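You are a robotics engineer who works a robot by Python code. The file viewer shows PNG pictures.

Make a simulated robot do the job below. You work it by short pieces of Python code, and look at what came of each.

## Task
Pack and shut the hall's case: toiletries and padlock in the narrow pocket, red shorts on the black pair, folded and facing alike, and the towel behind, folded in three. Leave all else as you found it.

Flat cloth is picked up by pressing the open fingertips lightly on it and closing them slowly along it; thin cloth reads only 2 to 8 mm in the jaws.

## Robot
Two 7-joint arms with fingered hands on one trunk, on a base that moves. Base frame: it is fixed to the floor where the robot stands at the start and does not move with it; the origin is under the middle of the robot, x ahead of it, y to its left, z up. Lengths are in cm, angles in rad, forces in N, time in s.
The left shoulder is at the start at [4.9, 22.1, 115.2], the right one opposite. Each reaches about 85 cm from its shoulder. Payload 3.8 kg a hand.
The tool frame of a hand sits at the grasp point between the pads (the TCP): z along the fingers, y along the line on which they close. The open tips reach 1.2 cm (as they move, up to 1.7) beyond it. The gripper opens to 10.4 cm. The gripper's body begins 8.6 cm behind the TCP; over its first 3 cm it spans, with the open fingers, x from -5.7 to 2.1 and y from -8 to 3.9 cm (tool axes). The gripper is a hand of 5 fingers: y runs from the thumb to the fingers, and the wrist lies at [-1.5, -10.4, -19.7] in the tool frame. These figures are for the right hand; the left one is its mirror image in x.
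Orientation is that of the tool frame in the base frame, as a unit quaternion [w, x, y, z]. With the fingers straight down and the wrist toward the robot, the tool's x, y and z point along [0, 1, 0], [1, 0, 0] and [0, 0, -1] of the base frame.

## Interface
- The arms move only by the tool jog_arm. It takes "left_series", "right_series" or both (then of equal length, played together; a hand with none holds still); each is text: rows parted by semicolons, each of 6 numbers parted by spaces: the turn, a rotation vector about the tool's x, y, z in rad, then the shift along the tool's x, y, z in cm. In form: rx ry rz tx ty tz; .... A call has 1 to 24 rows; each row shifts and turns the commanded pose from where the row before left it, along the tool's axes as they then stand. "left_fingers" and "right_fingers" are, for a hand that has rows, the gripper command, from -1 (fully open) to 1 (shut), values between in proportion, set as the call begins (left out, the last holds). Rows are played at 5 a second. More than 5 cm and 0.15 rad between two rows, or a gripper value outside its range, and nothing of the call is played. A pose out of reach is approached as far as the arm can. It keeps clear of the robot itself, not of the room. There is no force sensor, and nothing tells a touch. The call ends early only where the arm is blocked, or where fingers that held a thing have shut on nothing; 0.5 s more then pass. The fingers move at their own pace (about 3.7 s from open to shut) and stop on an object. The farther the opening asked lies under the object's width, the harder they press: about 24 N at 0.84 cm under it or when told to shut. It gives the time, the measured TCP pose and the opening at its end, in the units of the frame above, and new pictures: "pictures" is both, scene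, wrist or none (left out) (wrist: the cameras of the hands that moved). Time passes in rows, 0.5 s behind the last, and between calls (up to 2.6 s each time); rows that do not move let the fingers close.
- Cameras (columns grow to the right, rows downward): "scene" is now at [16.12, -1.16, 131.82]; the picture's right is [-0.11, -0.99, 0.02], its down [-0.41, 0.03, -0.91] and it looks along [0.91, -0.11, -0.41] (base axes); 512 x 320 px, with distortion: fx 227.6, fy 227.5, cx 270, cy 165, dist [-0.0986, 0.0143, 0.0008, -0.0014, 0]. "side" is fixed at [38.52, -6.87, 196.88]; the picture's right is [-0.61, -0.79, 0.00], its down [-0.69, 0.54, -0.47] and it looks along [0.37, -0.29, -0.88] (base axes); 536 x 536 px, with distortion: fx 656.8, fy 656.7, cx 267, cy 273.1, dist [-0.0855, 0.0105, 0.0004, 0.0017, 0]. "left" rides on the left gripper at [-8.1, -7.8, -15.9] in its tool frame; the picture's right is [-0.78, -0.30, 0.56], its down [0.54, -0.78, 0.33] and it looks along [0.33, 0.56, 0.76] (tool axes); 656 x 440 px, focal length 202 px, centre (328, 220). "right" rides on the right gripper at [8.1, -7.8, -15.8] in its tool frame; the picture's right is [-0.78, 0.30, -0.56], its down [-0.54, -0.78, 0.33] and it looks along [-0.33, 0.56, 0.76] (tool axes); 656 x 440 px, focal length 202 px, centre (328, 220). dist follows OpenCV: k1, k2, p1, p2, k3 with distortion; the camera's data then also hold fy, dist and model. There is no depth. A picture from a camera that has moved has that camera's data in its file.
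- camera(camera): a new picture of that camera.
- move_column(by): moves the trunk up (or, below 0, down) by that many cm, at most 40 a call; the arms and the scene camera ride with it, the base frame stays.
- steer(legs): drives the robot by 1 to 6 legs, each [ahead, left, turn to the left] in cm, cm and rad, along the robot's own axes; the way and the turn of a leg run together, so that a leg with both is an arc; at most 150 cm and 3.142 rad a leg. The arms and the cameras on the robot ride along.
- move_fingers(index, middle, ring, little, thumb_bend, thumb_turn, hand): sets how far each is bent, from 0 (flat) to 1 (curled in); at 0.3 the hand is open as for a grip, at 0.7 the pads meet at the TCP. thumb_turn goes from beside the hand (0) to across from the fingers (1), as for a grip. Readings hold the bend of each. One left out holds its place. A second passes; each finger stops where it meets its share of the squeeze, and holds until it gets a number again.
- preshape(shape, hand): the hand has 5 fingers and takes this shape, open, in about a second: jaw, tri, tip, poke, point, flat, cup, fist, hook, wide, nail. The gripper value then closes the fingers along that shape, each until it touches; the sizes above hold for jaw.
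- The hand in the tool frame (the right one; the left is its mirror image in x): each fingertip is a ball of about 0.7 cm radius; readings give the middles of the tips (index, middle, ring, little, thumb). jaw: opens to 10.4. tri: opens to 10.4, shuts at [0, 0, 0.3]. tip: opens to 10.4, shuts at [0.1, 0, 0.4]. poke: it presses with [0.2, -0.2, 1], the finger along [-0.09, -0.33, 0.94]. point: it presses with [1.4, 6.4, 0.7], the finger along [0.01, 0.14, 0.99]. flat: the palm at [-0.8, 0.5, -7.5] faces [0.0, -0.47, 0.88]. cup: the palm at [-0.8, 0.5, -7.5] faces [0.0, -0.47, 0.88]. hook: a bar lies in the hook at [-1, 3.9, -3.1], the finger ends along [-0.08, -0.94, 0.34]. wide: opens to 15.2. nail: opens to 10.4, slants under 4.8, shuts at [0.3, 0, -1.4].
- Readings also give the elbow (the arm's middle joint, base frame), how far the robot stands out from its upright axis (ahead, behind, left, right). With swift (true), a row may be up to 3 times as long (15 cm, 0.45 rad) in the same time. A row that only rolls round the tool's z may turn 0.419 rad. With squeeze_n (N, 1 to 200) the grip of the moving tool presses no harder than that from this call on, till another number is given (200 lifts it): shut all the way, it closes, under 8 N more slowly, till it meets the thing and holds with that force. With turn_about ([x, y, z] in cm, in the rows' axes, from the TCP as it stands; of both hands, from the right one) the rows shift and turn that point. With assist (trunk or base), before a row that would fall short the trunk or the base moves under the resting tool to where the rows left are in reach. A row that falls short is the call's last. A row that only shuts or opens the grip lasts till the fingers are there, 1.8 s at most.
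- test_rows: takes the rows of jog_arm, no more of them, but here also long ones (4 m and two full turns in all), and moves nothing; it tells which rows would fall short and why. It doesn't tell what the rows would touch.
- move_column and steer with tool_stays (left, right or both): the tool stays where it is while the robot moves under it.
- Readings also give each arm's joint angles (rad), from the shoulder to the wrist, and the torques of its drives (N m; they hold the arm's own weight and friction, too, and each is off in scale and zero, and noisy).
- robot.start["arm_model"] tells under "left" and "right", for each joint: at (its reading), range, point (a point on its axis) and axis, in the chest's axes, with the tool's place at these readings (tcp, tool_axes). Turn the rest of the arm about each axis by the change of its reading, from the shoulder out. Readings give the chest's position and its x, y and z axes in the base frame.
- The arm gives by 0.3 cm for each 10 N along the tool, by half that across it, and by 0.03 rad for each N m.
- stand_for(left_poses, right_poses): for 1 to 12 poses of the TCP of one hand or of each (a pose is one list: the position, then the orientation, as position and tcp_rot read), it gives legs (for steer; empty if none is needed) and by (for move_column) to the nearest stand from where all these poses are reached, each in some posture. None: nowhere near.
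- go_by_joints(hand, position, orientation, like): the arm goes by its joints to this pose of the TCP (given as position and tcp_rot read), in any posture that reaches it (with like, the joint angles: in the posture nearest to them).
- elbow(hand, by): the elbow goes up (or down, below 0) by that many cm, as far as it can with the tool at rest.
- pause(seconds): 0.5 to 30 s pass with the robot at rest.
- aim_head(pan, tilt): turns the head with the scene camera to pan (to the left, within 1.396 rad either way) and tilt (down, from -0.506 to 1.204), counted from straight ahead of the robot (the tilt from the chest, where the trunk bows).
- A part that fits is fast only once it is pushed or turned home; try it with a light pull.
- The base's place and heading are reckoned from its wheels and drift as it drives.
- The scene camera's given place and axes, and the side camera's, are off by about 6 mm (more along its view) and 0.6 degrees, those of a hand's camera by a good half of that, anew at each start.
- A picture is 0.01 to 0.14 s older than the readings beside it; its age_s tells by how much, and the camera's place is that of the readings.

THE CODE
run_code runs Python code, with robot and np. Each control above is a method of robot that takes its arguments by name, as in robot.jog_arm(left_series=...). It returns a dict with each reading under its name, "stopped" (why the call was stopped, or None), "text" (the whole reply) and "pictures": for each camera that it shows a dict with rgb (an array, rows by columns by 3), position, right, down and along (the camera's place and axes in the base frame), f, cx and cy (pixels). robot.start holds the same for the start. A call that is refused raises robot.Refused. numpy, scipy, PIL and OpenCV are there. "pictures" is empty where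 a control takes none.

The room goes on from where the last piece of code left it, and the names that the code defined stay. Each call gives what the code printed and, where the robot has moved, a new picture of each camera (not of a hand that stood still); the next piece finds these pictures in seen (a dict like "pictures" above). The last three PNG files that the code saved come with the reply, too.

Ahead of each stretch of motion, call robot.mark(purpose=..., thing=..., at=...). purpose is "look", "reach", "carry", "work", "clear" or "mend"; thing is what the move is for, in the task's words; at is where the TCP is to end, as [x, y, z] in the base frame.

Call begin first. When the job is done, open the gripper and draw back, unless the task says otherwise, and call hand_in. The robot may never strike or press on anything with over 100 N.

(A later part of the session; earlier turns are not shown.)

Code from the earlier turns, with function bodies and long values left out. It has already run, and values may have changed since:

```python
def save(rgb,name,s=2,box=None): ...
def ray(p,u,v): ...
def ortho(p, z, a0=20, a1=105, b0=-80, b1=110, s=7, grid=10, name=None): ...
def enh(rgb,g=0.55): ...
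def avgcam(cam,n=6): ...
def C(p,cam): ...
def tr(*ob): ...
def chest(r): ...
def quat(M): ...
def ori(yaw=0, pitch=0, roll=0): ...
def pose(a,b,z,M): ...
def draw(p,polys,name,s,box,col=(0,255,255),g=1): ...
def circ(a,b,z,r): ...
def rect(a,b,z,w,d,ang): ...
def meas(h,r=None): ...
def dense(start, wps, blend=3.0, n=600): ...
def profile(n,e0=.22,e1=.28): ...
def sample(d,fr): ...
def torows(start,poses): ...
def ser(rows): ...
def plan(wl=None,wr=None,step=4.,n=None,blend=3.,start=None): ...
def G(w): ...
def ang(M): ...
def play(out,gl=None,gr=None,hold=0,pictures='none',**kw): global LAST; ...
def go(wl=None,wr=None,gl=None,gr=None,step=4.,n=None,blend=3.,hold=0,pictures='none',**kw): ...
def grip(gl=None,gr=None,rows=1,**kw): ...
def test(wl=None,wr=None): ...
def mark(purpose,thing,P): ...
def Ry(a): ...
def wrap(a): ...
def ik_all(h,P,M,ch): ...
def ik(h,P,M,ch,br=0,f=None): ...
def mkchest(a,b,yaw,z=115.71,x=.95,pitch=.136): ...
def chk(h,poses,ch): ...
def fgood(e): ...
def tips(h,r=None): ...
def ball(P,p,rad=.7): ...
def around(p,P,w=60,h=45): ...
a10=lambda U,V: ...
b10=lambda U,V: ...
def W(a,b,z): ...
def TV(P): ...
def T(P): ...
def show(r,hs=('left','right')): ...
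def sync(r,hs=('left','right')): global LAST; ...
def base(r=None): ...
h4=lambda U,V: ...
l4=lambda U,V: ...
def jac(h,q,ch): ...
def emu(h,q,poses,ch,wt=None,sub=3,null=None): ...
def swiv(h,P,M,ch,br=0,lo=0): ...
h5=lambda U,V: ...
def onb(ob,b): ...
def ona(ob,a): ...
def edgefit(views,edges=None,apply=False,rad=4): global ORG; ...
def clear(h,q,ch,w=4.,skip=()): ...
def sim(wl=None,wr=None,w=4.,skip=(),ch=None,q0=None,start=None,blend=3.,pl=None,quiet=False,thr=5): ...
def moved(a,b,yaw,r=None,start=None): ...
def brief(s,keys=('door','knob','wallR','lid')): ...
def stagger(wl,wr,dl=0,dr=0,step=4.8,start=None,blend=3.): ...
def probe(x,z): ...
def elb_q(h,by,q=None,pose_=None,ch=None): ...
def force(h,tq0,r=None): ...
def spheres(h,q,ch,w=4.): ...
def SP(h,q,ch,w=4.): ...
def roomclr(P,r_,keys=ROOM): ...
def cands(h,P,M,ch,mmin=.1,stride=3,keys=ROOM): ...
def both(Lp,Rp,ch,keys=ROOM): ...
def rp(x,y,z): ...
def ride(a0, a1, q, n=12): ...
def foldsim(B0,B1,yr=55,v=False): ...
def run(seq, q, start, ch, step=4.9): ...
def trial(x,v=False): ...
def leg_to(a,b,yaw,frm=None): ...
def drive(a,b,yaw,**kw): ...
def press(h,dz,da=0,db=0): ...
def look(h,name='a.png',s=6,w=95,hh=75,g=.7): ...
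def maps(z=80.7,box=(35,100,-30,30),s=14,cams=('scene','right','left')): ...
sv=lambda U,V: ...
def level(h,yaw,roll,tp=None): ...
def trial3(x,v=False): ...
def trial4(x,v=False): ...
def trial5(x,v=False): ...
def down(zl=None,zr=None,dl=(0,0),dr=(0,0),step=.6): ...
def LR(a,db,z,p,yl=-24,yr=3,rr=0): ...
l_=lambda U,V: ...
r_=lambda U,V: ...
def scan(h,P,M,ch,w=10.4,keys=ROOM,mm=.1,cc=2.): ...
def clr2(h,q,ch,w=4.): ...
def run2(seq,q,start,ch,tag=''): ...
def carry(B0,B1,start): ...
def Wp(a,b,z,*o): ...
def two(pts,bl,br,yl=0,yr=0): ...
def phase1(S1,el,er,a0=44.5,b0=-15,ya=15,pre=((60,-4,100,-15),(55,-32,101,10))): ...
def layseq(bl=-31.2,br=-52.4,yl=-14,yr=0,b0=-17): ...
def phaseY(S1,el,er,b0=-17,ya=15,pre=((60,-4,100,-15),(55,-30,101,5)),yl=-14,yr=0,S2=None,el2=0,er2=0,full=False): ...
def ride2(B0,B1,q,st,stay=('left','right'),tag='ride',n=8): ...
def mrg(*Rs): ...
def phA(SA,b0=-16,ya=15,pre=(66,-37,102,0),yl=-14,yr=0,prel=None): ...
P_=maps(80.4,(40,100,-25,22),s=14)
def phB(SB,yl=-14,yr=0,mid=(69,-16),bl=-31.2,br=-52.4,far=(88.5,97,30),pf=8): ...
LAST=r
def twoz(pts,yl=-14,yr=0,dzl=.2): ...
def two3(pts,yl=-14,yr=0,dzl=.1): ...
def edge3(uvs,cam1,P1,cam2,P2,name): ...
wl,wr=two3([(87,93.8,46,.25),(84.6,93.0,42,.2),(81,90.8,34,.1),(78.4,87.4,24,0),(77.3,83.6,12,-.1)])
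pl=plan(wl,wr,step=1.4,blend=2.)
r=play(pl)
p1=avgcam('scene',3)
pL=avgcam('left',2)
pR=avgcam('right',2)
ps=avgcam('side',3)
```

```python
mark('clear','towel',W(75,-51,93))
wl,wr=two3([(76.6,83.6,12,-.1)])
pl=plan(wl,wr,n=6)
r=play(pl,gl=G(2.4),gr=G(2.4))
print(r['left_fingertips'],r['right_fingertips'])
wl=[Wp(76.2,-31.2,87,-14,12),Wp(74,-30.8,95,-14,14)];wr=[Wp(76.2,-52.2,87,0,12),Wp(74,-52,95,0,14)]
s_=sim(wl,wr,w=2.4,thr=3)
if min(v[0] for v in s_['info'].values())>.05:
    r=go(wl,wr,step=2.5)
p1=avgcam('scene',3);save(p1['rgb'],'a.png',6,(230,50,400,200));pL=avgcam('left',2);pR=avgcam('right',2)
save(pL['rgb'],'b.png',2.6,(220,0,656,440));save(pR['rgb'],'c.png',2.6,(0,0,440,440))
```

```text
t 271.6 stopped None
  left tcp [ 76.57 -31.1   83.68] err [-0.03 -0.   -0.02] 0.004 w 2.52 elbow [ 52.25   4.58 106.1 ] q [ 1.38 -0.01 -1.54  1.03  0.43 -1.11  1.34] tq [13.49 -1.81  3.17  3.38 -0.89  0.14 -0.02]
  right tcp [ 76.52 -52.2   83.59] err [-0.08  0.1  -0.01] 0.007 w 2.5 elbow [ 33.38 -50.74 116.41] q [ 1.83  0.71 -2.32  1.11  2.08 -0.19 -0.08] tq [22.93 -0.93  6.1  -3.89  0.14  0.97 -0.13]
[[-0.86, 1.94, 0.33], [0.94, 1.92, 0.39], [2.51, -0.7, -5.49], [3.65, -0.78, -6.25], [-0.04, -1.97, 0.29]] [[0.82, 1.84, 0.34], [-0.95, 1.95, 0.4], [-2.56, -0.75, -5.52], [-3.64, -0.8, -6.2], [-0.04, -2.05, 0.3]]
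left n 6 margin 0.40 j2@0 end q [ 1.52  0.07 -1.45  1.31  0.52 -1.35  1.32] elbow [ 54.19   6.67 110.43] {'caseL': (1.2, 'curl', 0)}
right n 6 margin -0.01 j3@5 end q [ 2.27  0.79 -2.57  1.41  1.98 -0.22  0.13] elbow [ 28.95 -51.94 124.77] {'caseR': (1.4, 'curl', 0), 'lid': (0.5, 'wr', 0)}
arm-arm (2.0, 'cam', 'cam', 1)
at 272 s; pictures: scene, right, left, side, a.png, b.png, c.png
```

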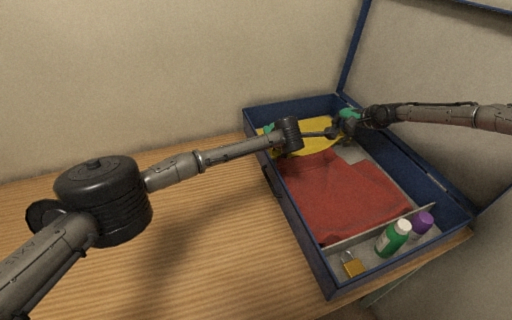

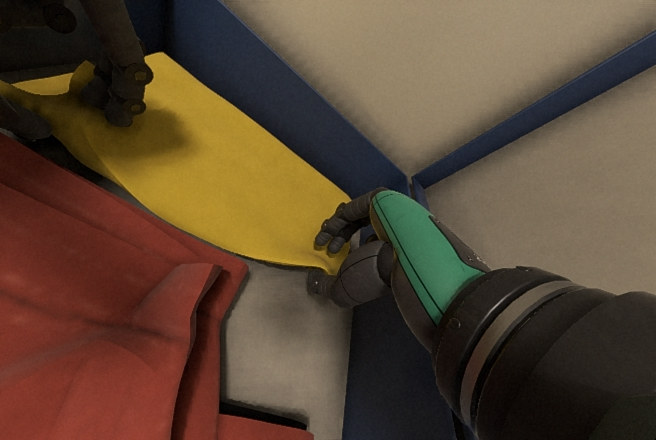

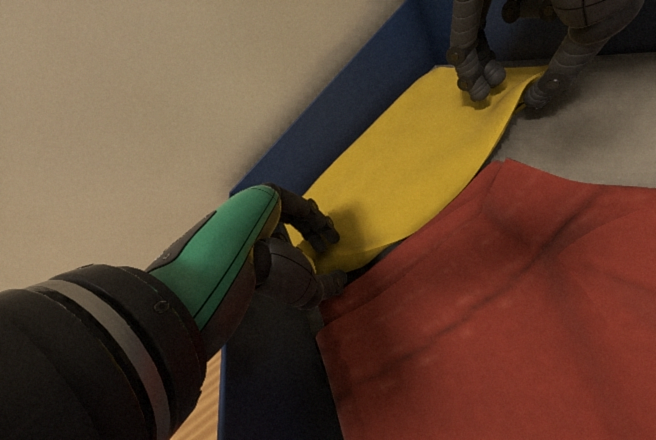

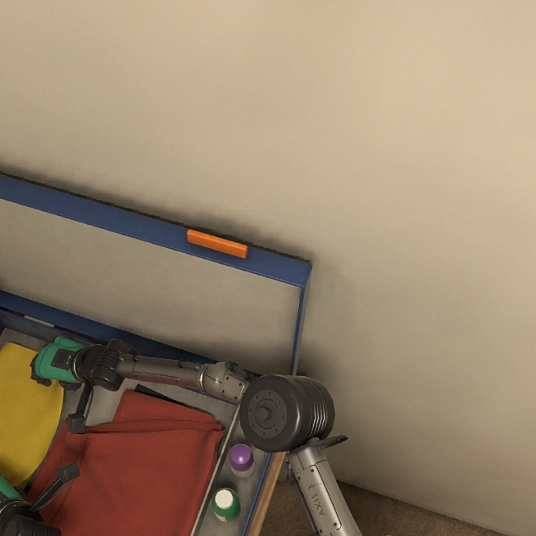

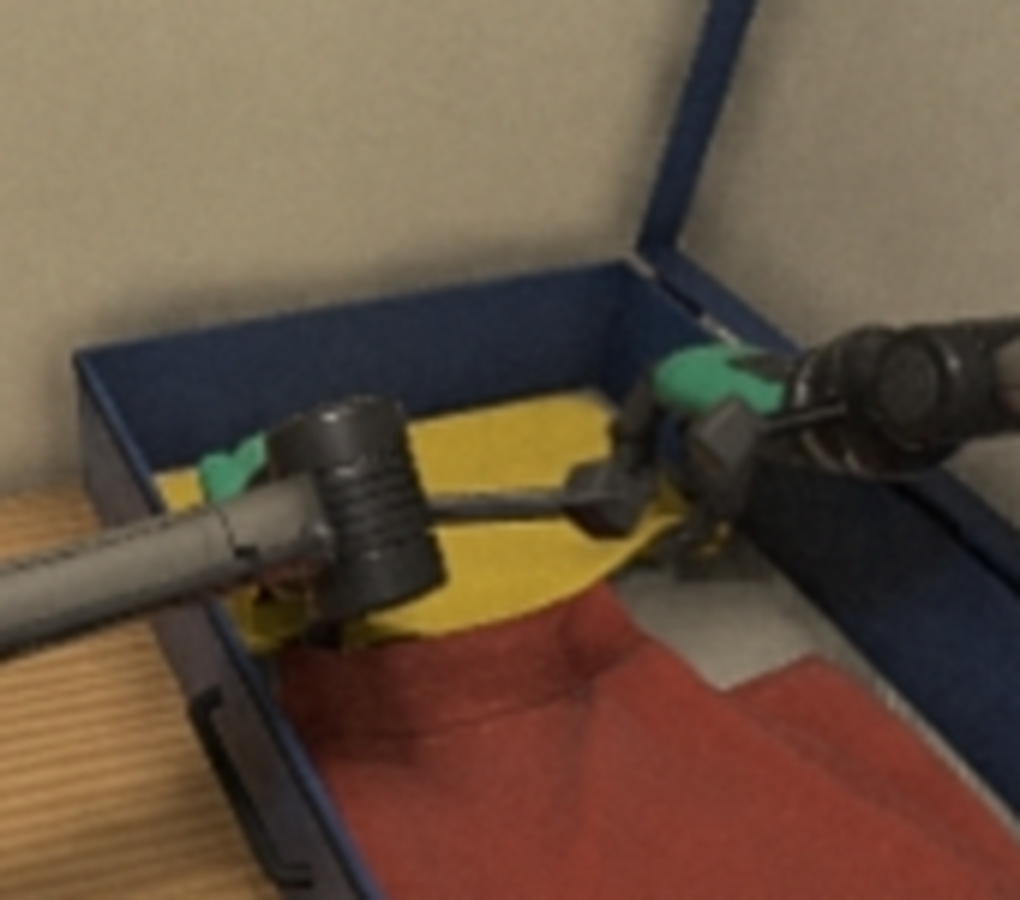

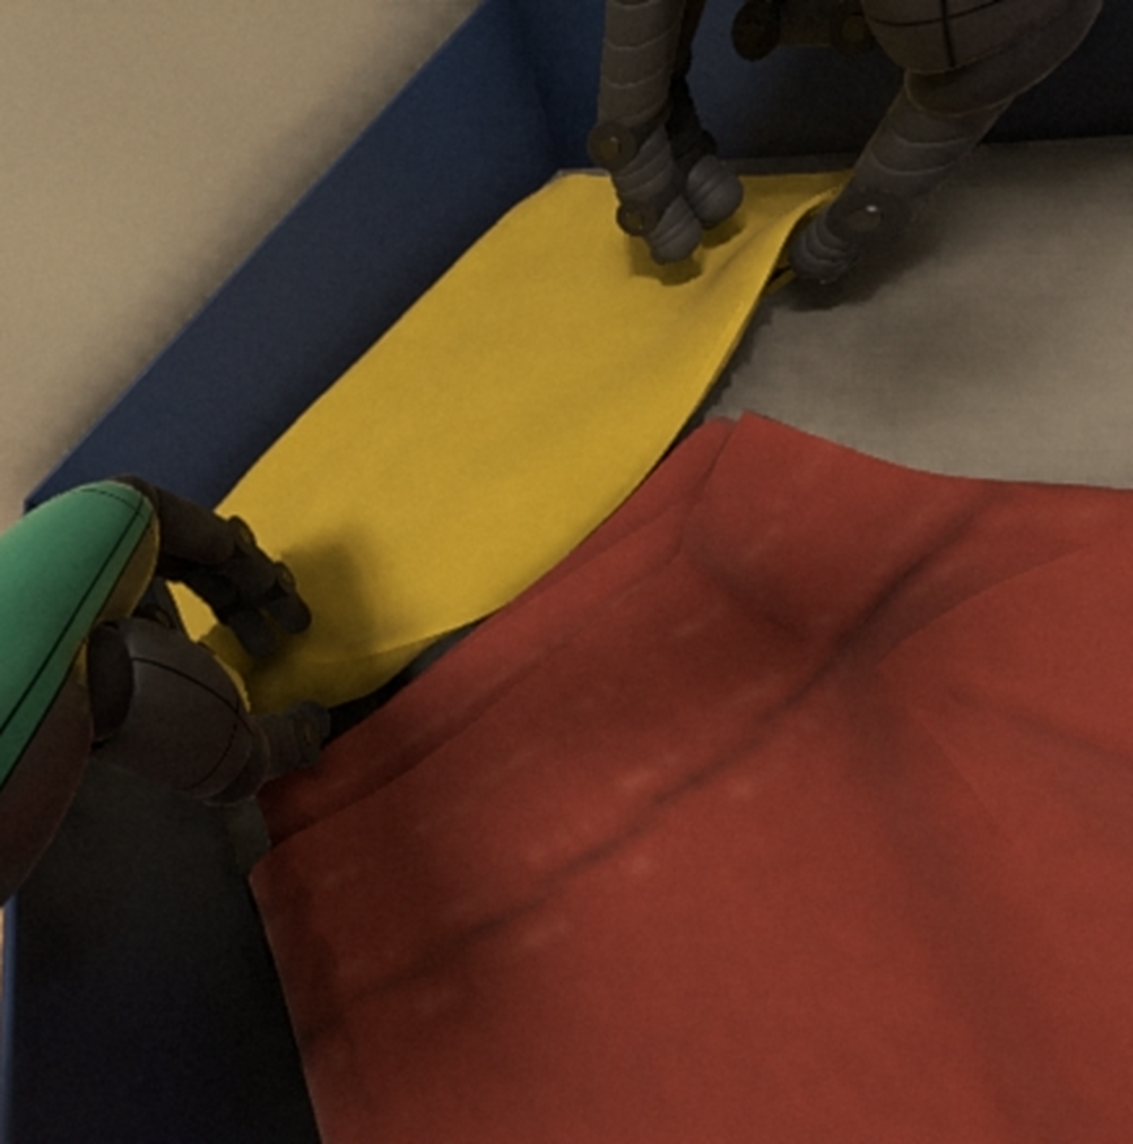

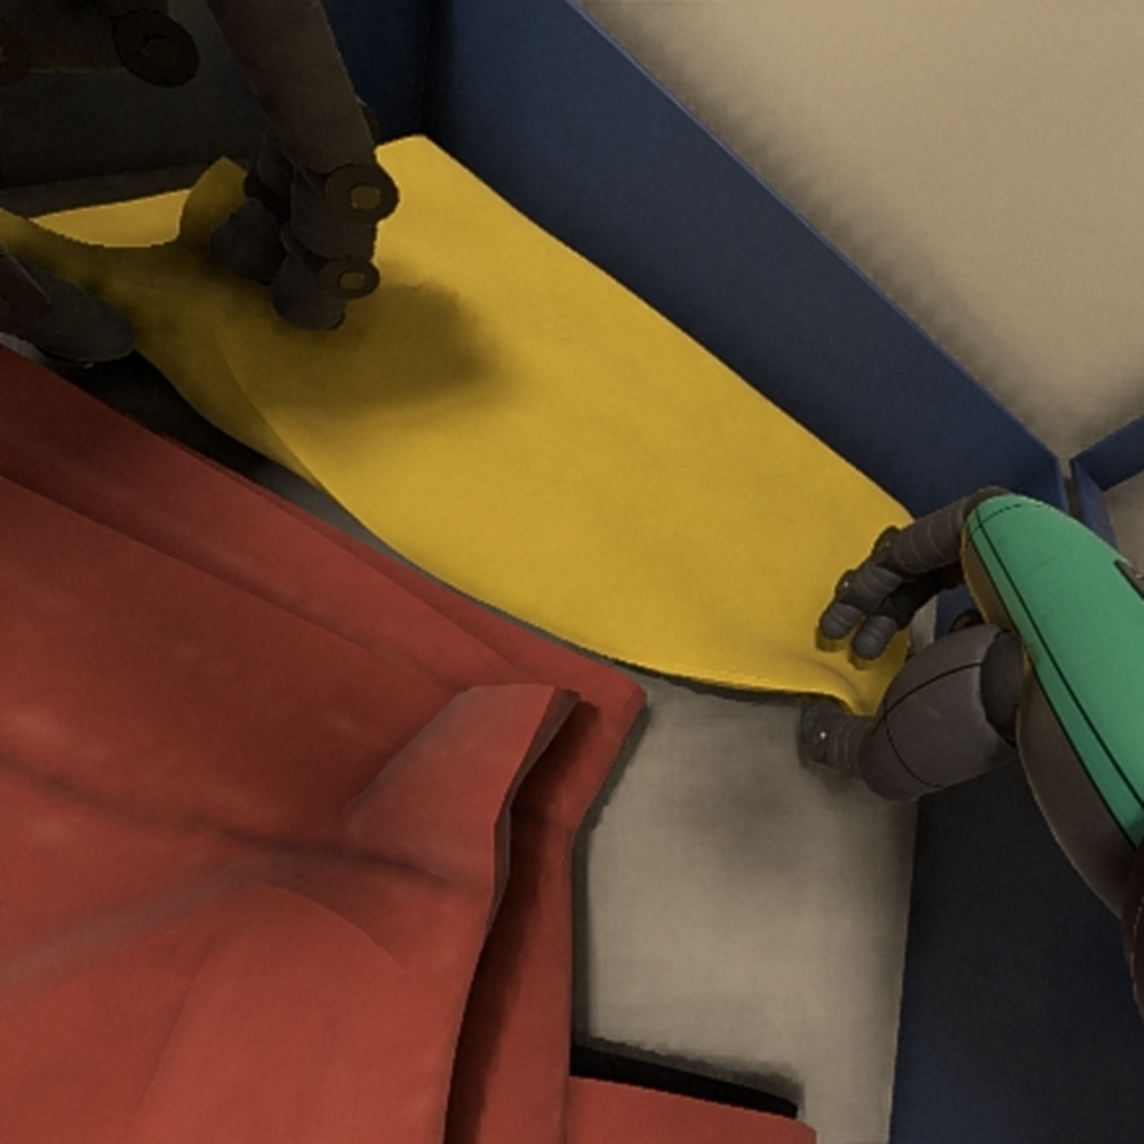

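```python
wl=[Wp(76.2,-31.2,87,-14,12),Wp(73.5,-29,96,-16,12)]
for yr,pr,a_ in[(0,0,74),(0,0,77),(-10,0,76),(-15,5,76),(0,25,78),(-8,-5,75)]:
    wr=[Wp(76.3,-52.2,87,yr*.2,12+(pr-12)*.3),Wp(a_,-52,96,yr,pr)]
    print(yr,pr,a_);s_=sim(wl,wr,w=2.4,thr=2.5)
```

```text
0 0 74
left n 7 margin 0.40 j2@0 end q [ 1.54  0.15 -1.43  1.4   0.58 -1.37  1.27] elbow [ 54.79   8.79 110.81] {'caseL': (1.2, 'curl', 0)}
right n 7 margin 0.19 j3@4 end q [ 2.16  0.72 -2.37  1.18  2.1  -0.64 -0.02] elbow [ 31.74 -50.53 123.69] {'caseR': (1.3, 'curl', 0), 'lid': (0.5, 'wr', 0)}
arm-arm (2.2, 'cam', 'cam', 0)
0 0 77
left n 7 margin 0.40 j2@0 end q [ 1.54  0.15 -1.43  1.4   0.58 -1.37  1.27] elbow [ 54.79   8.79 110.81] {'caseL': (1.2, 'curl', 0)}
right n 7 margin 0.22 j3@1 end q [ 2.05  0.62 -2.28  0.98  2.16 -0.69 -0.1 ] elbow [ 34.58 -48.77 121.98] {'caseR': (1.3, 'curl', 0), 'lid': (0.5, 'wr', 0)}
arm-arm (2.2, 'cam', 'cam', 0)
-10 0 76
left n 7 margin 0.40 j2@0 end q [ 1.54  0.15 -1.43  1.4   0.58 -1.37  1.27] elbow [ 54.79   8.79 110.81] {'caseL': (1.2, 'curl', 0)}
right n 7 margin 0.06 j3@5 end q [ 2.19  0.58 -2.51  1.12  2.11 -0.59  0.22] elbow [ 34.07 -48.04 125.01] {'caseR': (1.3, 'curl', 0), 'lid': (0.7, 'wr', 0)}
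arm-arm (2.1, 'cam', 'cam', 0)
-15 5 76
left n 7 margin 0.40 j2@0 end q [ 1.54  0.15 -1.43  1.4   0.58 -1.37  1.27] elbow [ 54.79   8.79 110.81] {'caseL': (1.2, 'curl', 0)}
right n 7 margin -0.17 j3@6 end q [ 2.31  0.51 -2.74  1.25  2.08 -0.39  0.48] elbow [ 33.95 -46.5  127.89] {'caseR': (1.3, 'curl', 0), 'lid': (0.8, 'wr', 0)}
arm-arm (2.0, 'cam', 'cam', 0)
0 25 78
left n 7 margin 0.40 j2@0 end q [ 1.54  0.15 -1.43  1.4   0.58 -1.37  1.27] elbow [ 54.79   8.79 110.81] {'caseL': (1.2, 'curl', 0)}
right n 7 margin -0.05 j3@6 end q [ 2.21  0.73 -2.61  1.34  2.05  0.03  0.12] elbow [ 30.87 -50.95 124.22] {'caseR': (1.3, 'curl', 0), 'lid': (0.5, 'wr', 0)}
arm-arm (2.1, 'cam', 'cam', 0)
-8 -5 75
left n 7 margin 0.40 j2@0 end q [ 1.54  0.15 -1.43  1.4   0.58 -1.37  1.27] elbow [ 54.79   8.79 110.81] {'caseL': (1.2, 'curl', 0)}
right n 7 margin 0.13 j3@4 end q [ 2.15  0.59 -2.43  1.05  2.15 -0.73  0.12] elbow [ 34.42 -48.09 124.15] {'caseR': (1.3, 'curl', 0), 'lid': (0.6, 'wr', 0)}
arm-arm (2.2, 'cam', 'cam', 0)
at 272 s; pictures: none, as the robot has not moved
```

```python
PIC25={'left':pL,'right':pR,'tipsL':tips('left'),'tipsR':tips('right'),'poseL':meas('left'),'poseR':meas('right')}
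wr=[Wp(76.4,-52.1,87,0,8),Wp(75.5,-51.5,96,0,0)]
r=go(wl,wr,step=2.5)
p1=avgcam('scene',3);pL=avgcam('left',2);pR=avgcam('right',2);ps=avgcam('side',3)
save(p1['rgb'],'a.png',6,(230,50,400,200))
ortho(C(pR,'right'),82.0,60,98,-62,-22,s=22,grid=5,name='b.png');ortho(C(pL,'left'),82.0,60,98,-62,-22,s=22,grid=5,name='c.png')
```

```text
t 273.4 stopped None
  left tcp [ 73.46 -28.95  96.03] err [-0.04  0.05  0.03] 0.004 w 2.52 elbow [ 54.73   8.96 110.59] q [ 1.52  0.15 -1.42  1.41  0.56 -1.37  1.26] tq [13.52 -1.3   4.31  3.09 -0.87  0.25 -0.08]
  right tcp [ 75.5  -51.44  96.05] err [0.   0.06 0.05] 0.003 w 2.47 elbow [ 32.54 -50.77 120.93] q [ 2.    0.73 -2.1   1.1   1.91 -0.74  0.03] tq [23.13 -3.33  6.43 -3.43 -0.03  0.84 -0.11]
at 273 s; pictures: scene, right, left, side, a.png, b.png, c.png
```

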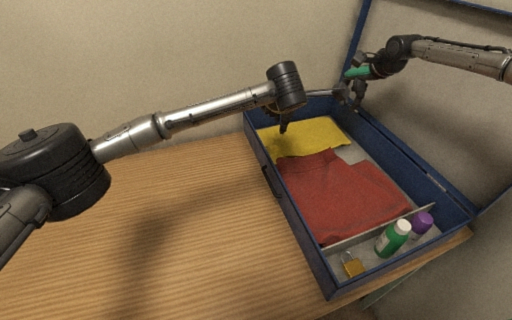

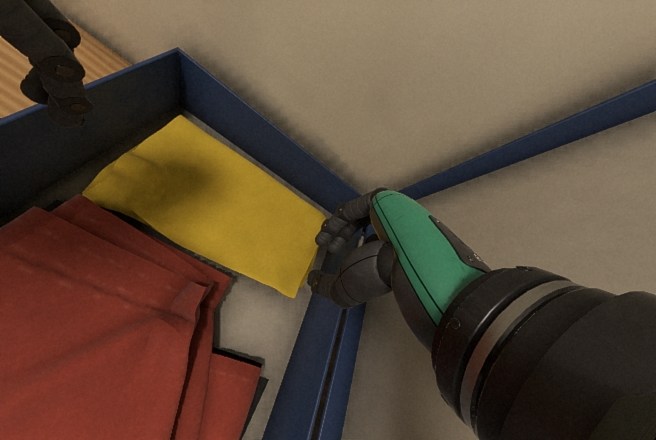

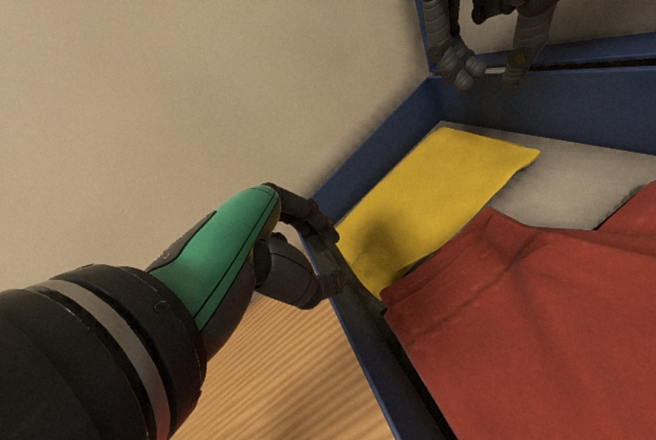

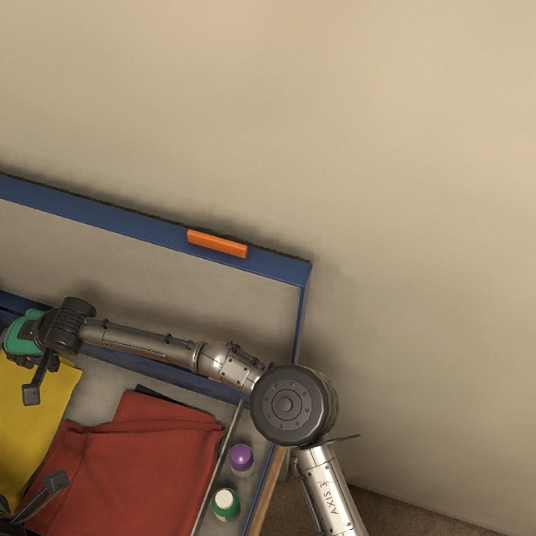

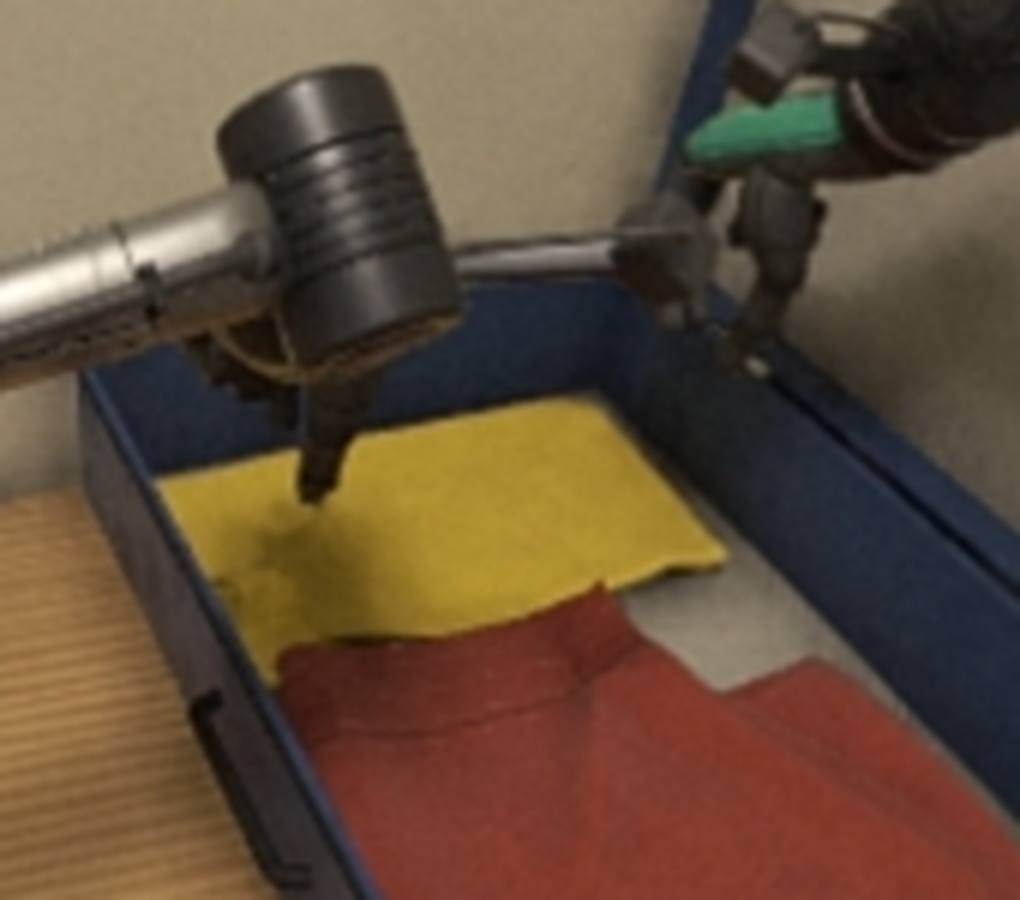

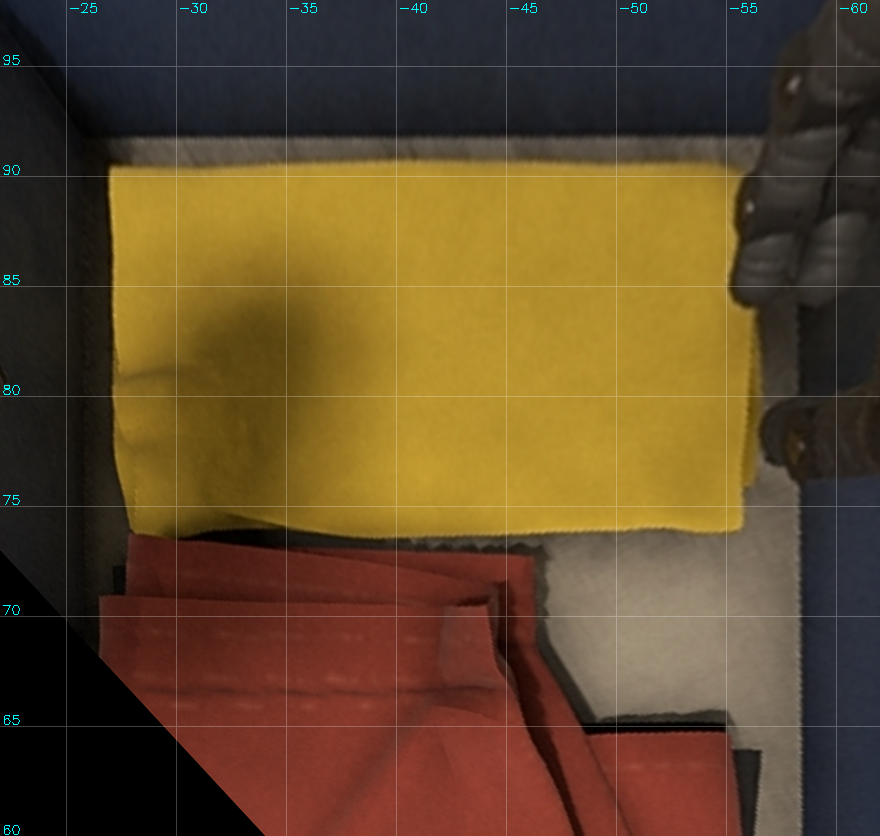

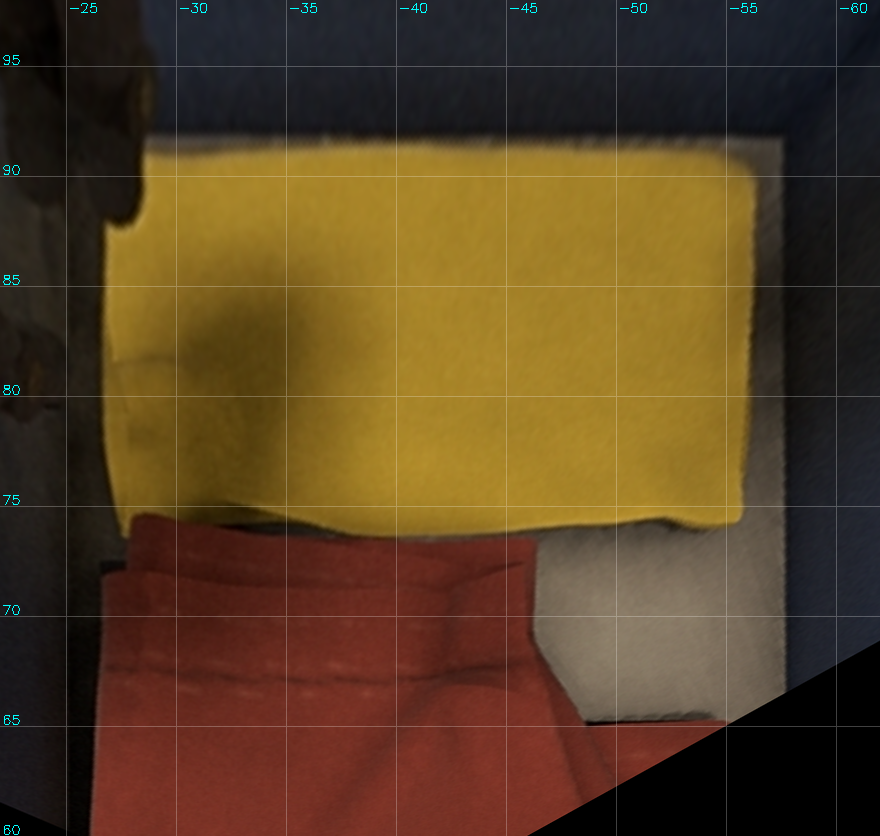

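```python
save(enh(pR['rgb']) if False else np.clip(255*(pR['rgb']/255.)**.65,0,255),'a.png',5,(50,90,340,320))
save(np.clip(255*(PIC25['left']['rgb']/255.)**.6,0,255),'b.png',6,(420,0,620,140))
save(np.clip(255*(PIC25['right']['rgb']/255.)**.6,0,255),'c.png',8,(290,170,430,320))
```

```text
at 273 s; pictures: a.png, b.png, c.png
```

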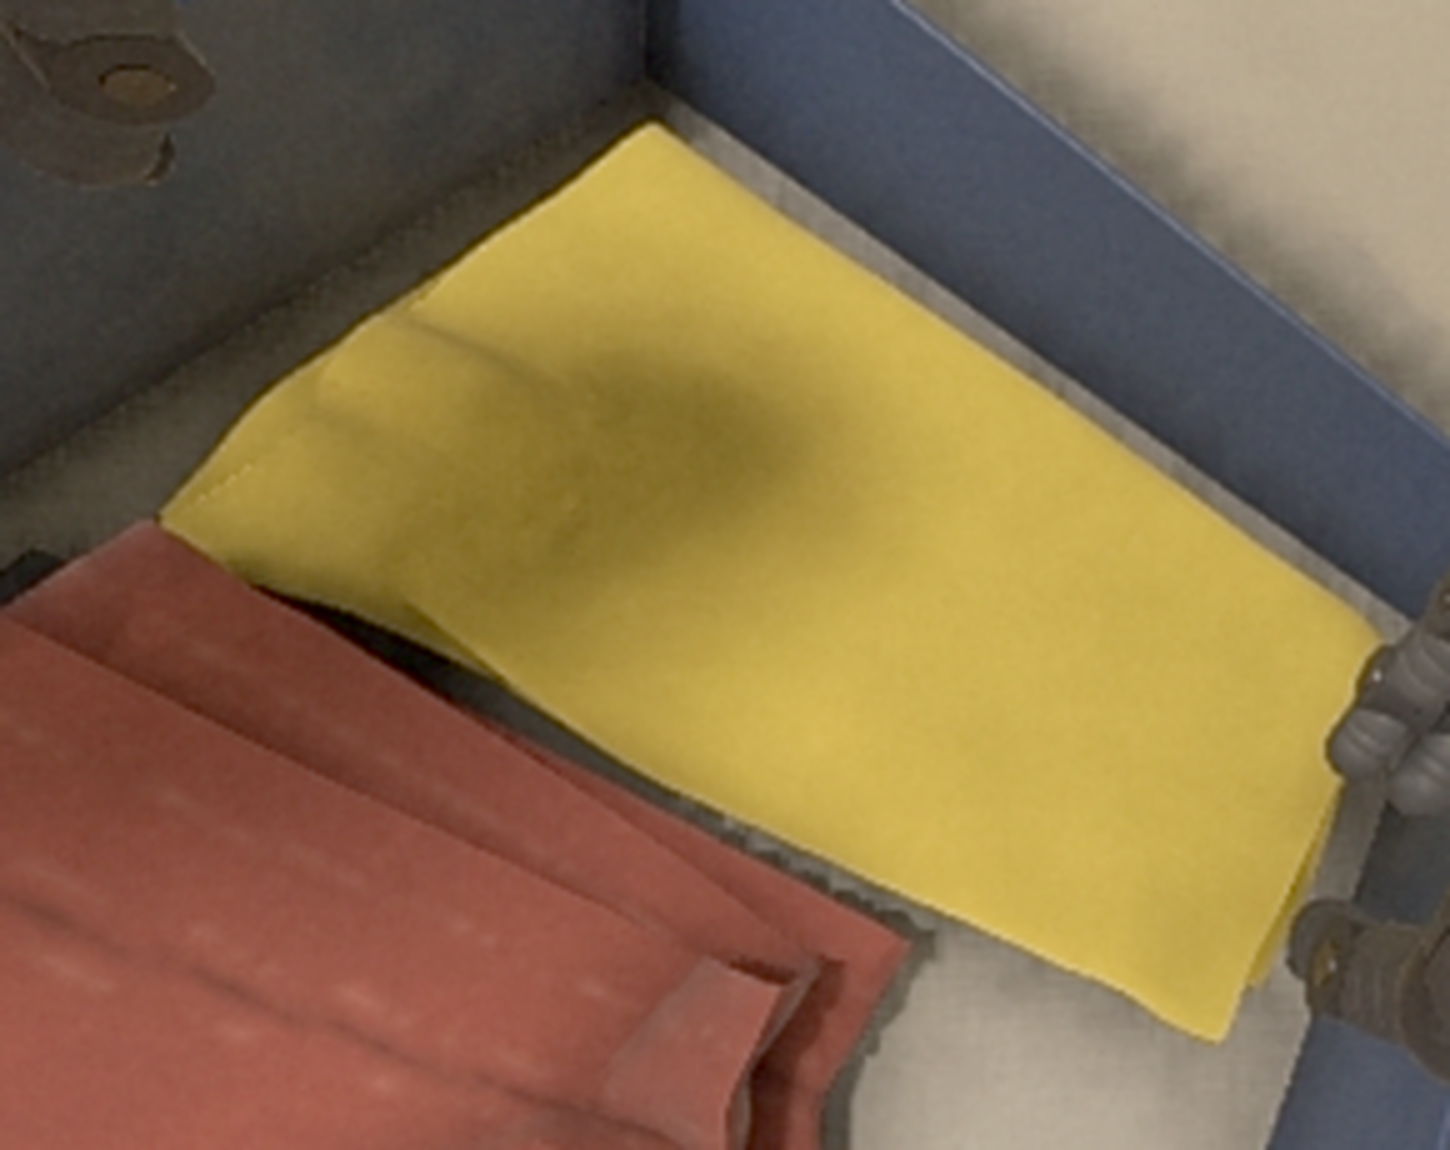

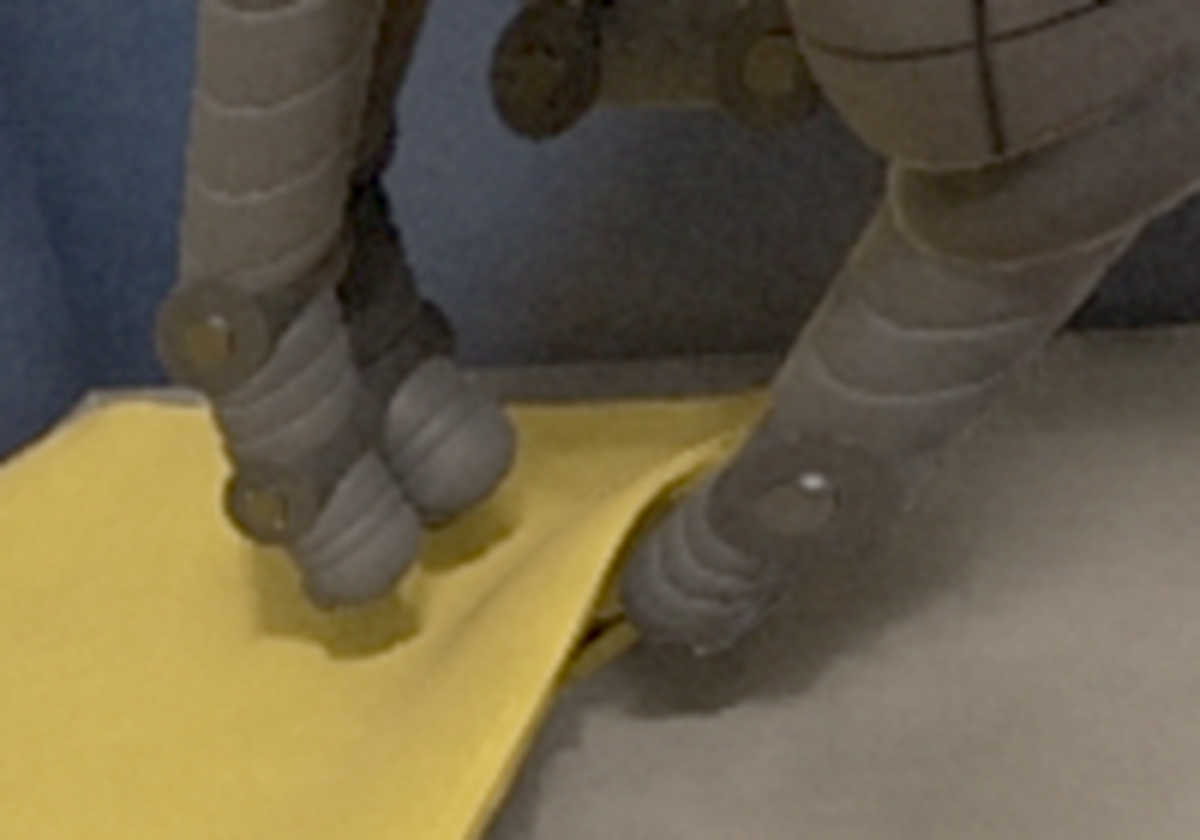

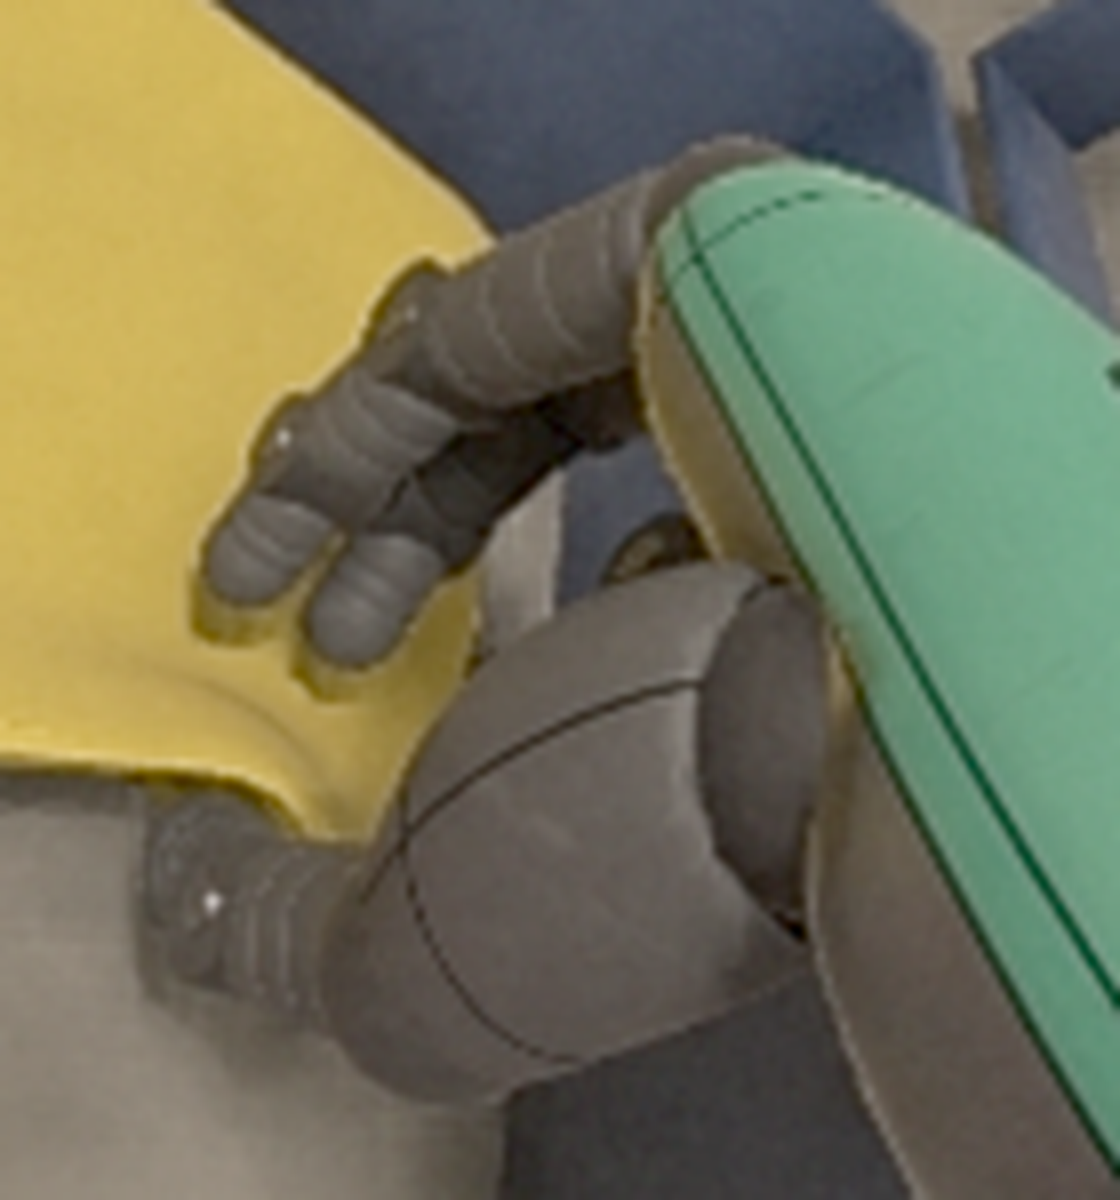

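```python
pR0,MR0=PIC25['poseR']
for nm,(u1,u2) in {'PIP':((455.3,56.3),(340.6,208.8)),'DIP':((464.7,83.8),(325,225)),'tip':((480,91.7),(321.9,240)),'mid':((495.8,75.8),(335,247.5)),'tIP':((552.5,83.3),(316.5,283))}.items():
    t_,e,X=tr(('left',PIC25['left'],(u1[0]-.5,u1[1]-.5)),('right',PIC25['right'],(u2[0]-.5,u2[1]-.5)));print(nm,MR0.T@(X-pR0),e)
# ring joints / thumb outline on planes x=const
def ontool(uv,x,pic=PIC25['left'],cam='left',pose=PIC25['poseR']):
    o,d=ray(C(pic,cam),uv[0]-.5,uv[1]-.5);o=pose[1].T@(o-pose[0]);d=pose[1].T@d;return o+d*(x-o[0])/d[0]
print('ringPIP',ontool((510.8,12),-1.8),'ringDIP',ontool((549,11.3),-1.8))
for nm,uv in {'thumb inner base':(568,33),'thumb outer base':(610,38),'thenar inner':(552,3),'thumb inner mid':(548,68),'thumb outer mid':(590,65),'prox outer':(452,5),'prox inner':(484,5)}.items(): print(nm,ontool(uv,.4))
save(np.clip(255*(P_['left']['rgb']/255.)**.6,0,255),'a.png',6,(420,0,656,140))
save(ps['rgb'],'b.png',8,(170,200,330,310))
print(base())
```

```text
PIP [ 1.73  3.95 -2.98] [0.15, 0.15]
DIP [ 1.6   3.12 -0.57] [0.21, 0.21]
tip [0.74 2.29 0.79] [0.26, 0.26]
mid [-1.02  2.36  0.75] [0.25, 0.25]
tIP [ 0.68 -2.74 -1.24] [0.25, 0.25]
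ringPIP [-1.8   2.73 -3.6 ] ringDIP [-1.8   0.31 -3.62]
thumb inner base [ 0.4  -2.18 -4.11]
thumb outer base [ 0.4  -4.04 -3.97]
thenar inner [ 0.4  -0.96 -5.57]
thumb inner mid [ 0.4  -1.79 -1.95]
thumb outer mid [ 0.4  -3.79 -2.47]
prox outer [ 0.4   5.55 -5.64]
prox inner [ 0.4   3.01 -5.58]
[ 16.03  -5.34 -14.85]
at 273 s; pictures: a.png, b.png
```

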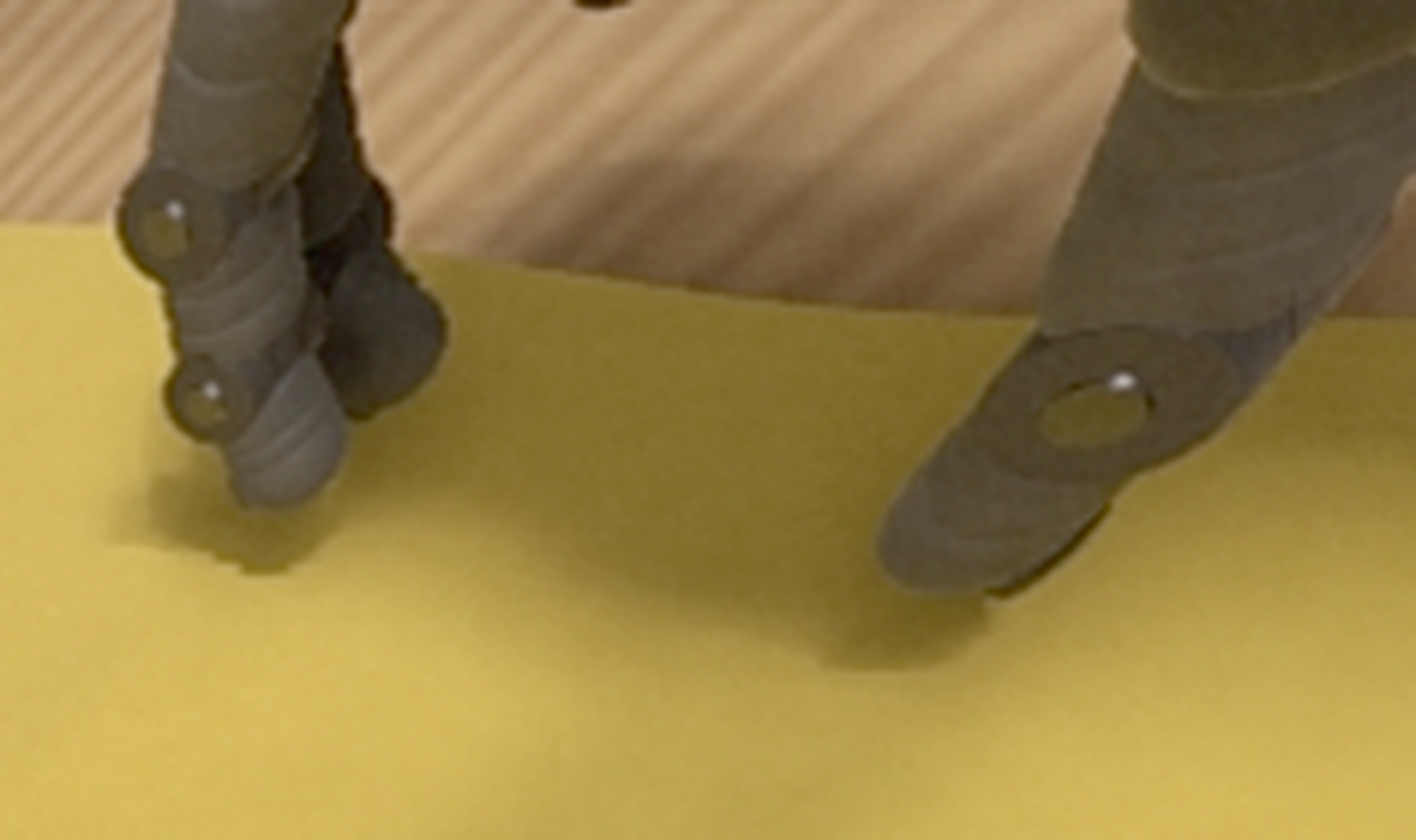

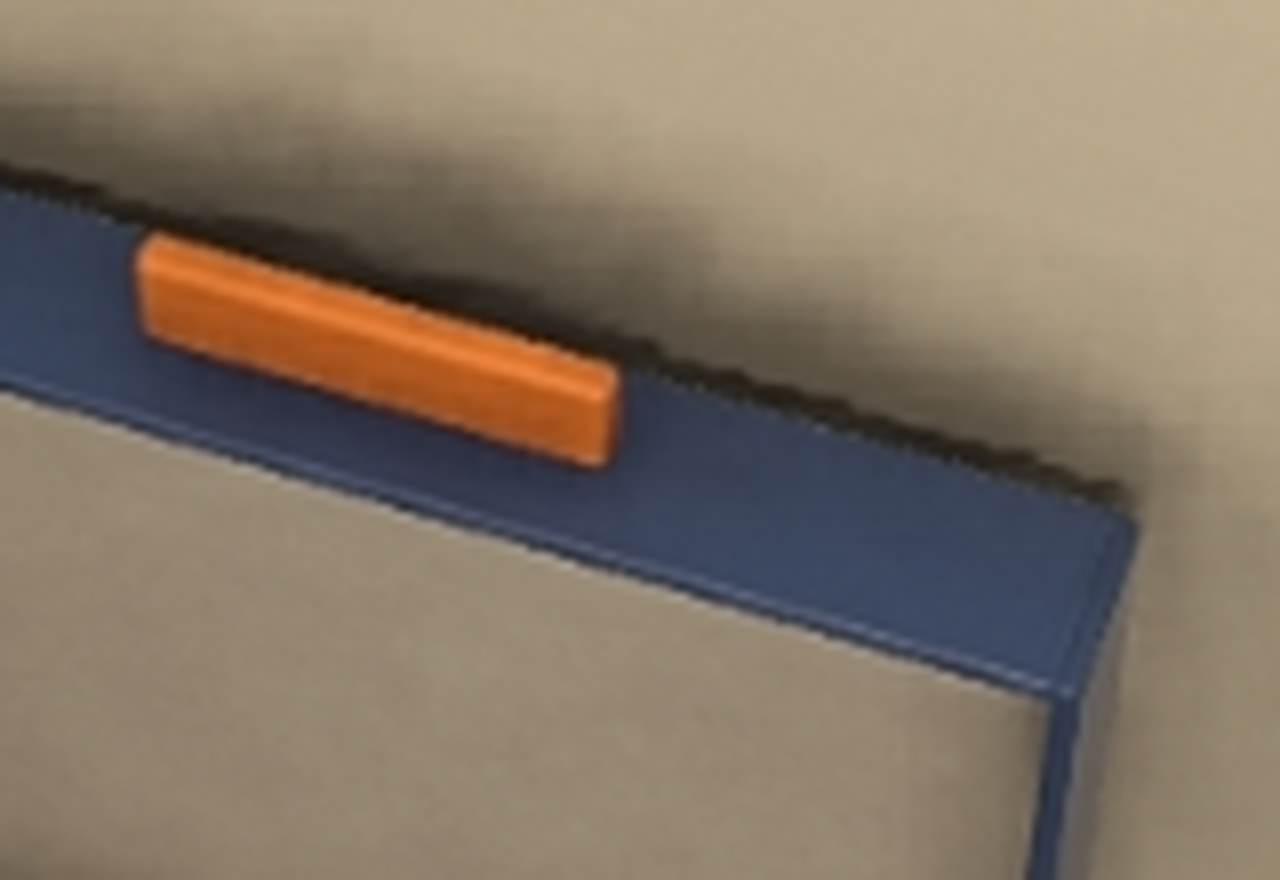

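```python
HB,HZ,TH0=-59.67,90.0,96.5
def lidf(P,th=TH0):
    P=np.array(P,float);t=np.radians(th);db=P[...,1]-HB;dz=P[...,2]-HZ
    return np.stack([P[...,0],db*np.cos(t)+dz*np.sin(t),-db*np.sin(t)+dz*np.cos(t)],-1)
def lidw(Q,th=TH0):
    Q=np.array(Q,float);t=np.radians(th)
    return np.stack([Q[...,0],HB+Q[...,1]*np.cos(t)-Q[...,2]*np.sin(t),HZ+Q[...,1]*np.sin(t)+Q[...,2]*np.cos(t)],-1)
def onlid(ob,ax,val,th=TH0):
    c,p,uv=ob;o,d=ray(C(p,c),*uv);A=lidf(T(o),th);B=lidf(T(o+d),th)-A;return A+B*(val-A[ax])/B[ax]
f=lambda x,y:('side',ps,(170+x/8-.5,200+y/8-.5))
print('rim',onlid(f(1070,690),1,35.4),onlid(f(20,387),1,35.4),'back',onlid(f(1137,522),1,35.4),onlid(f(20,193),1,35.4))
b1,b2=onlid(f(150,338),1,35.4),onlid(f(600,470),1,35.4);print('tab root',b1,b2);vf=(b1[2]+b2[2])/2
t1,t2=onlid(f(142,268),2,vf),onlid(f(603,392),2,vf);print('tab top front',t1,t2);ut=(t1[1]+t2[1])/2
print('tab top back',onlid(f(157,232),1,ut),onlid(f(620,366),1,ut))
print(lidw([47.6,ut,vf]))
```

```text
rim [35.65 35.4  -0.07] [53.01 35.4  -0.13] back [35.55 35.4   3.31] [54.55 35.4   3.5 ]
tab root [51.44 35.4   1.47] [43.81 35.4   1.43]
tab top front [51.44 37.23  1.45] [43.78 37.44  1.45]
tab top back [51.45 37.34  2.12] [43.72 37.34  2.08]
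[ 47.6  -65.34 126.93]
at 273 s; pictures: none, as the robot has not moved
```

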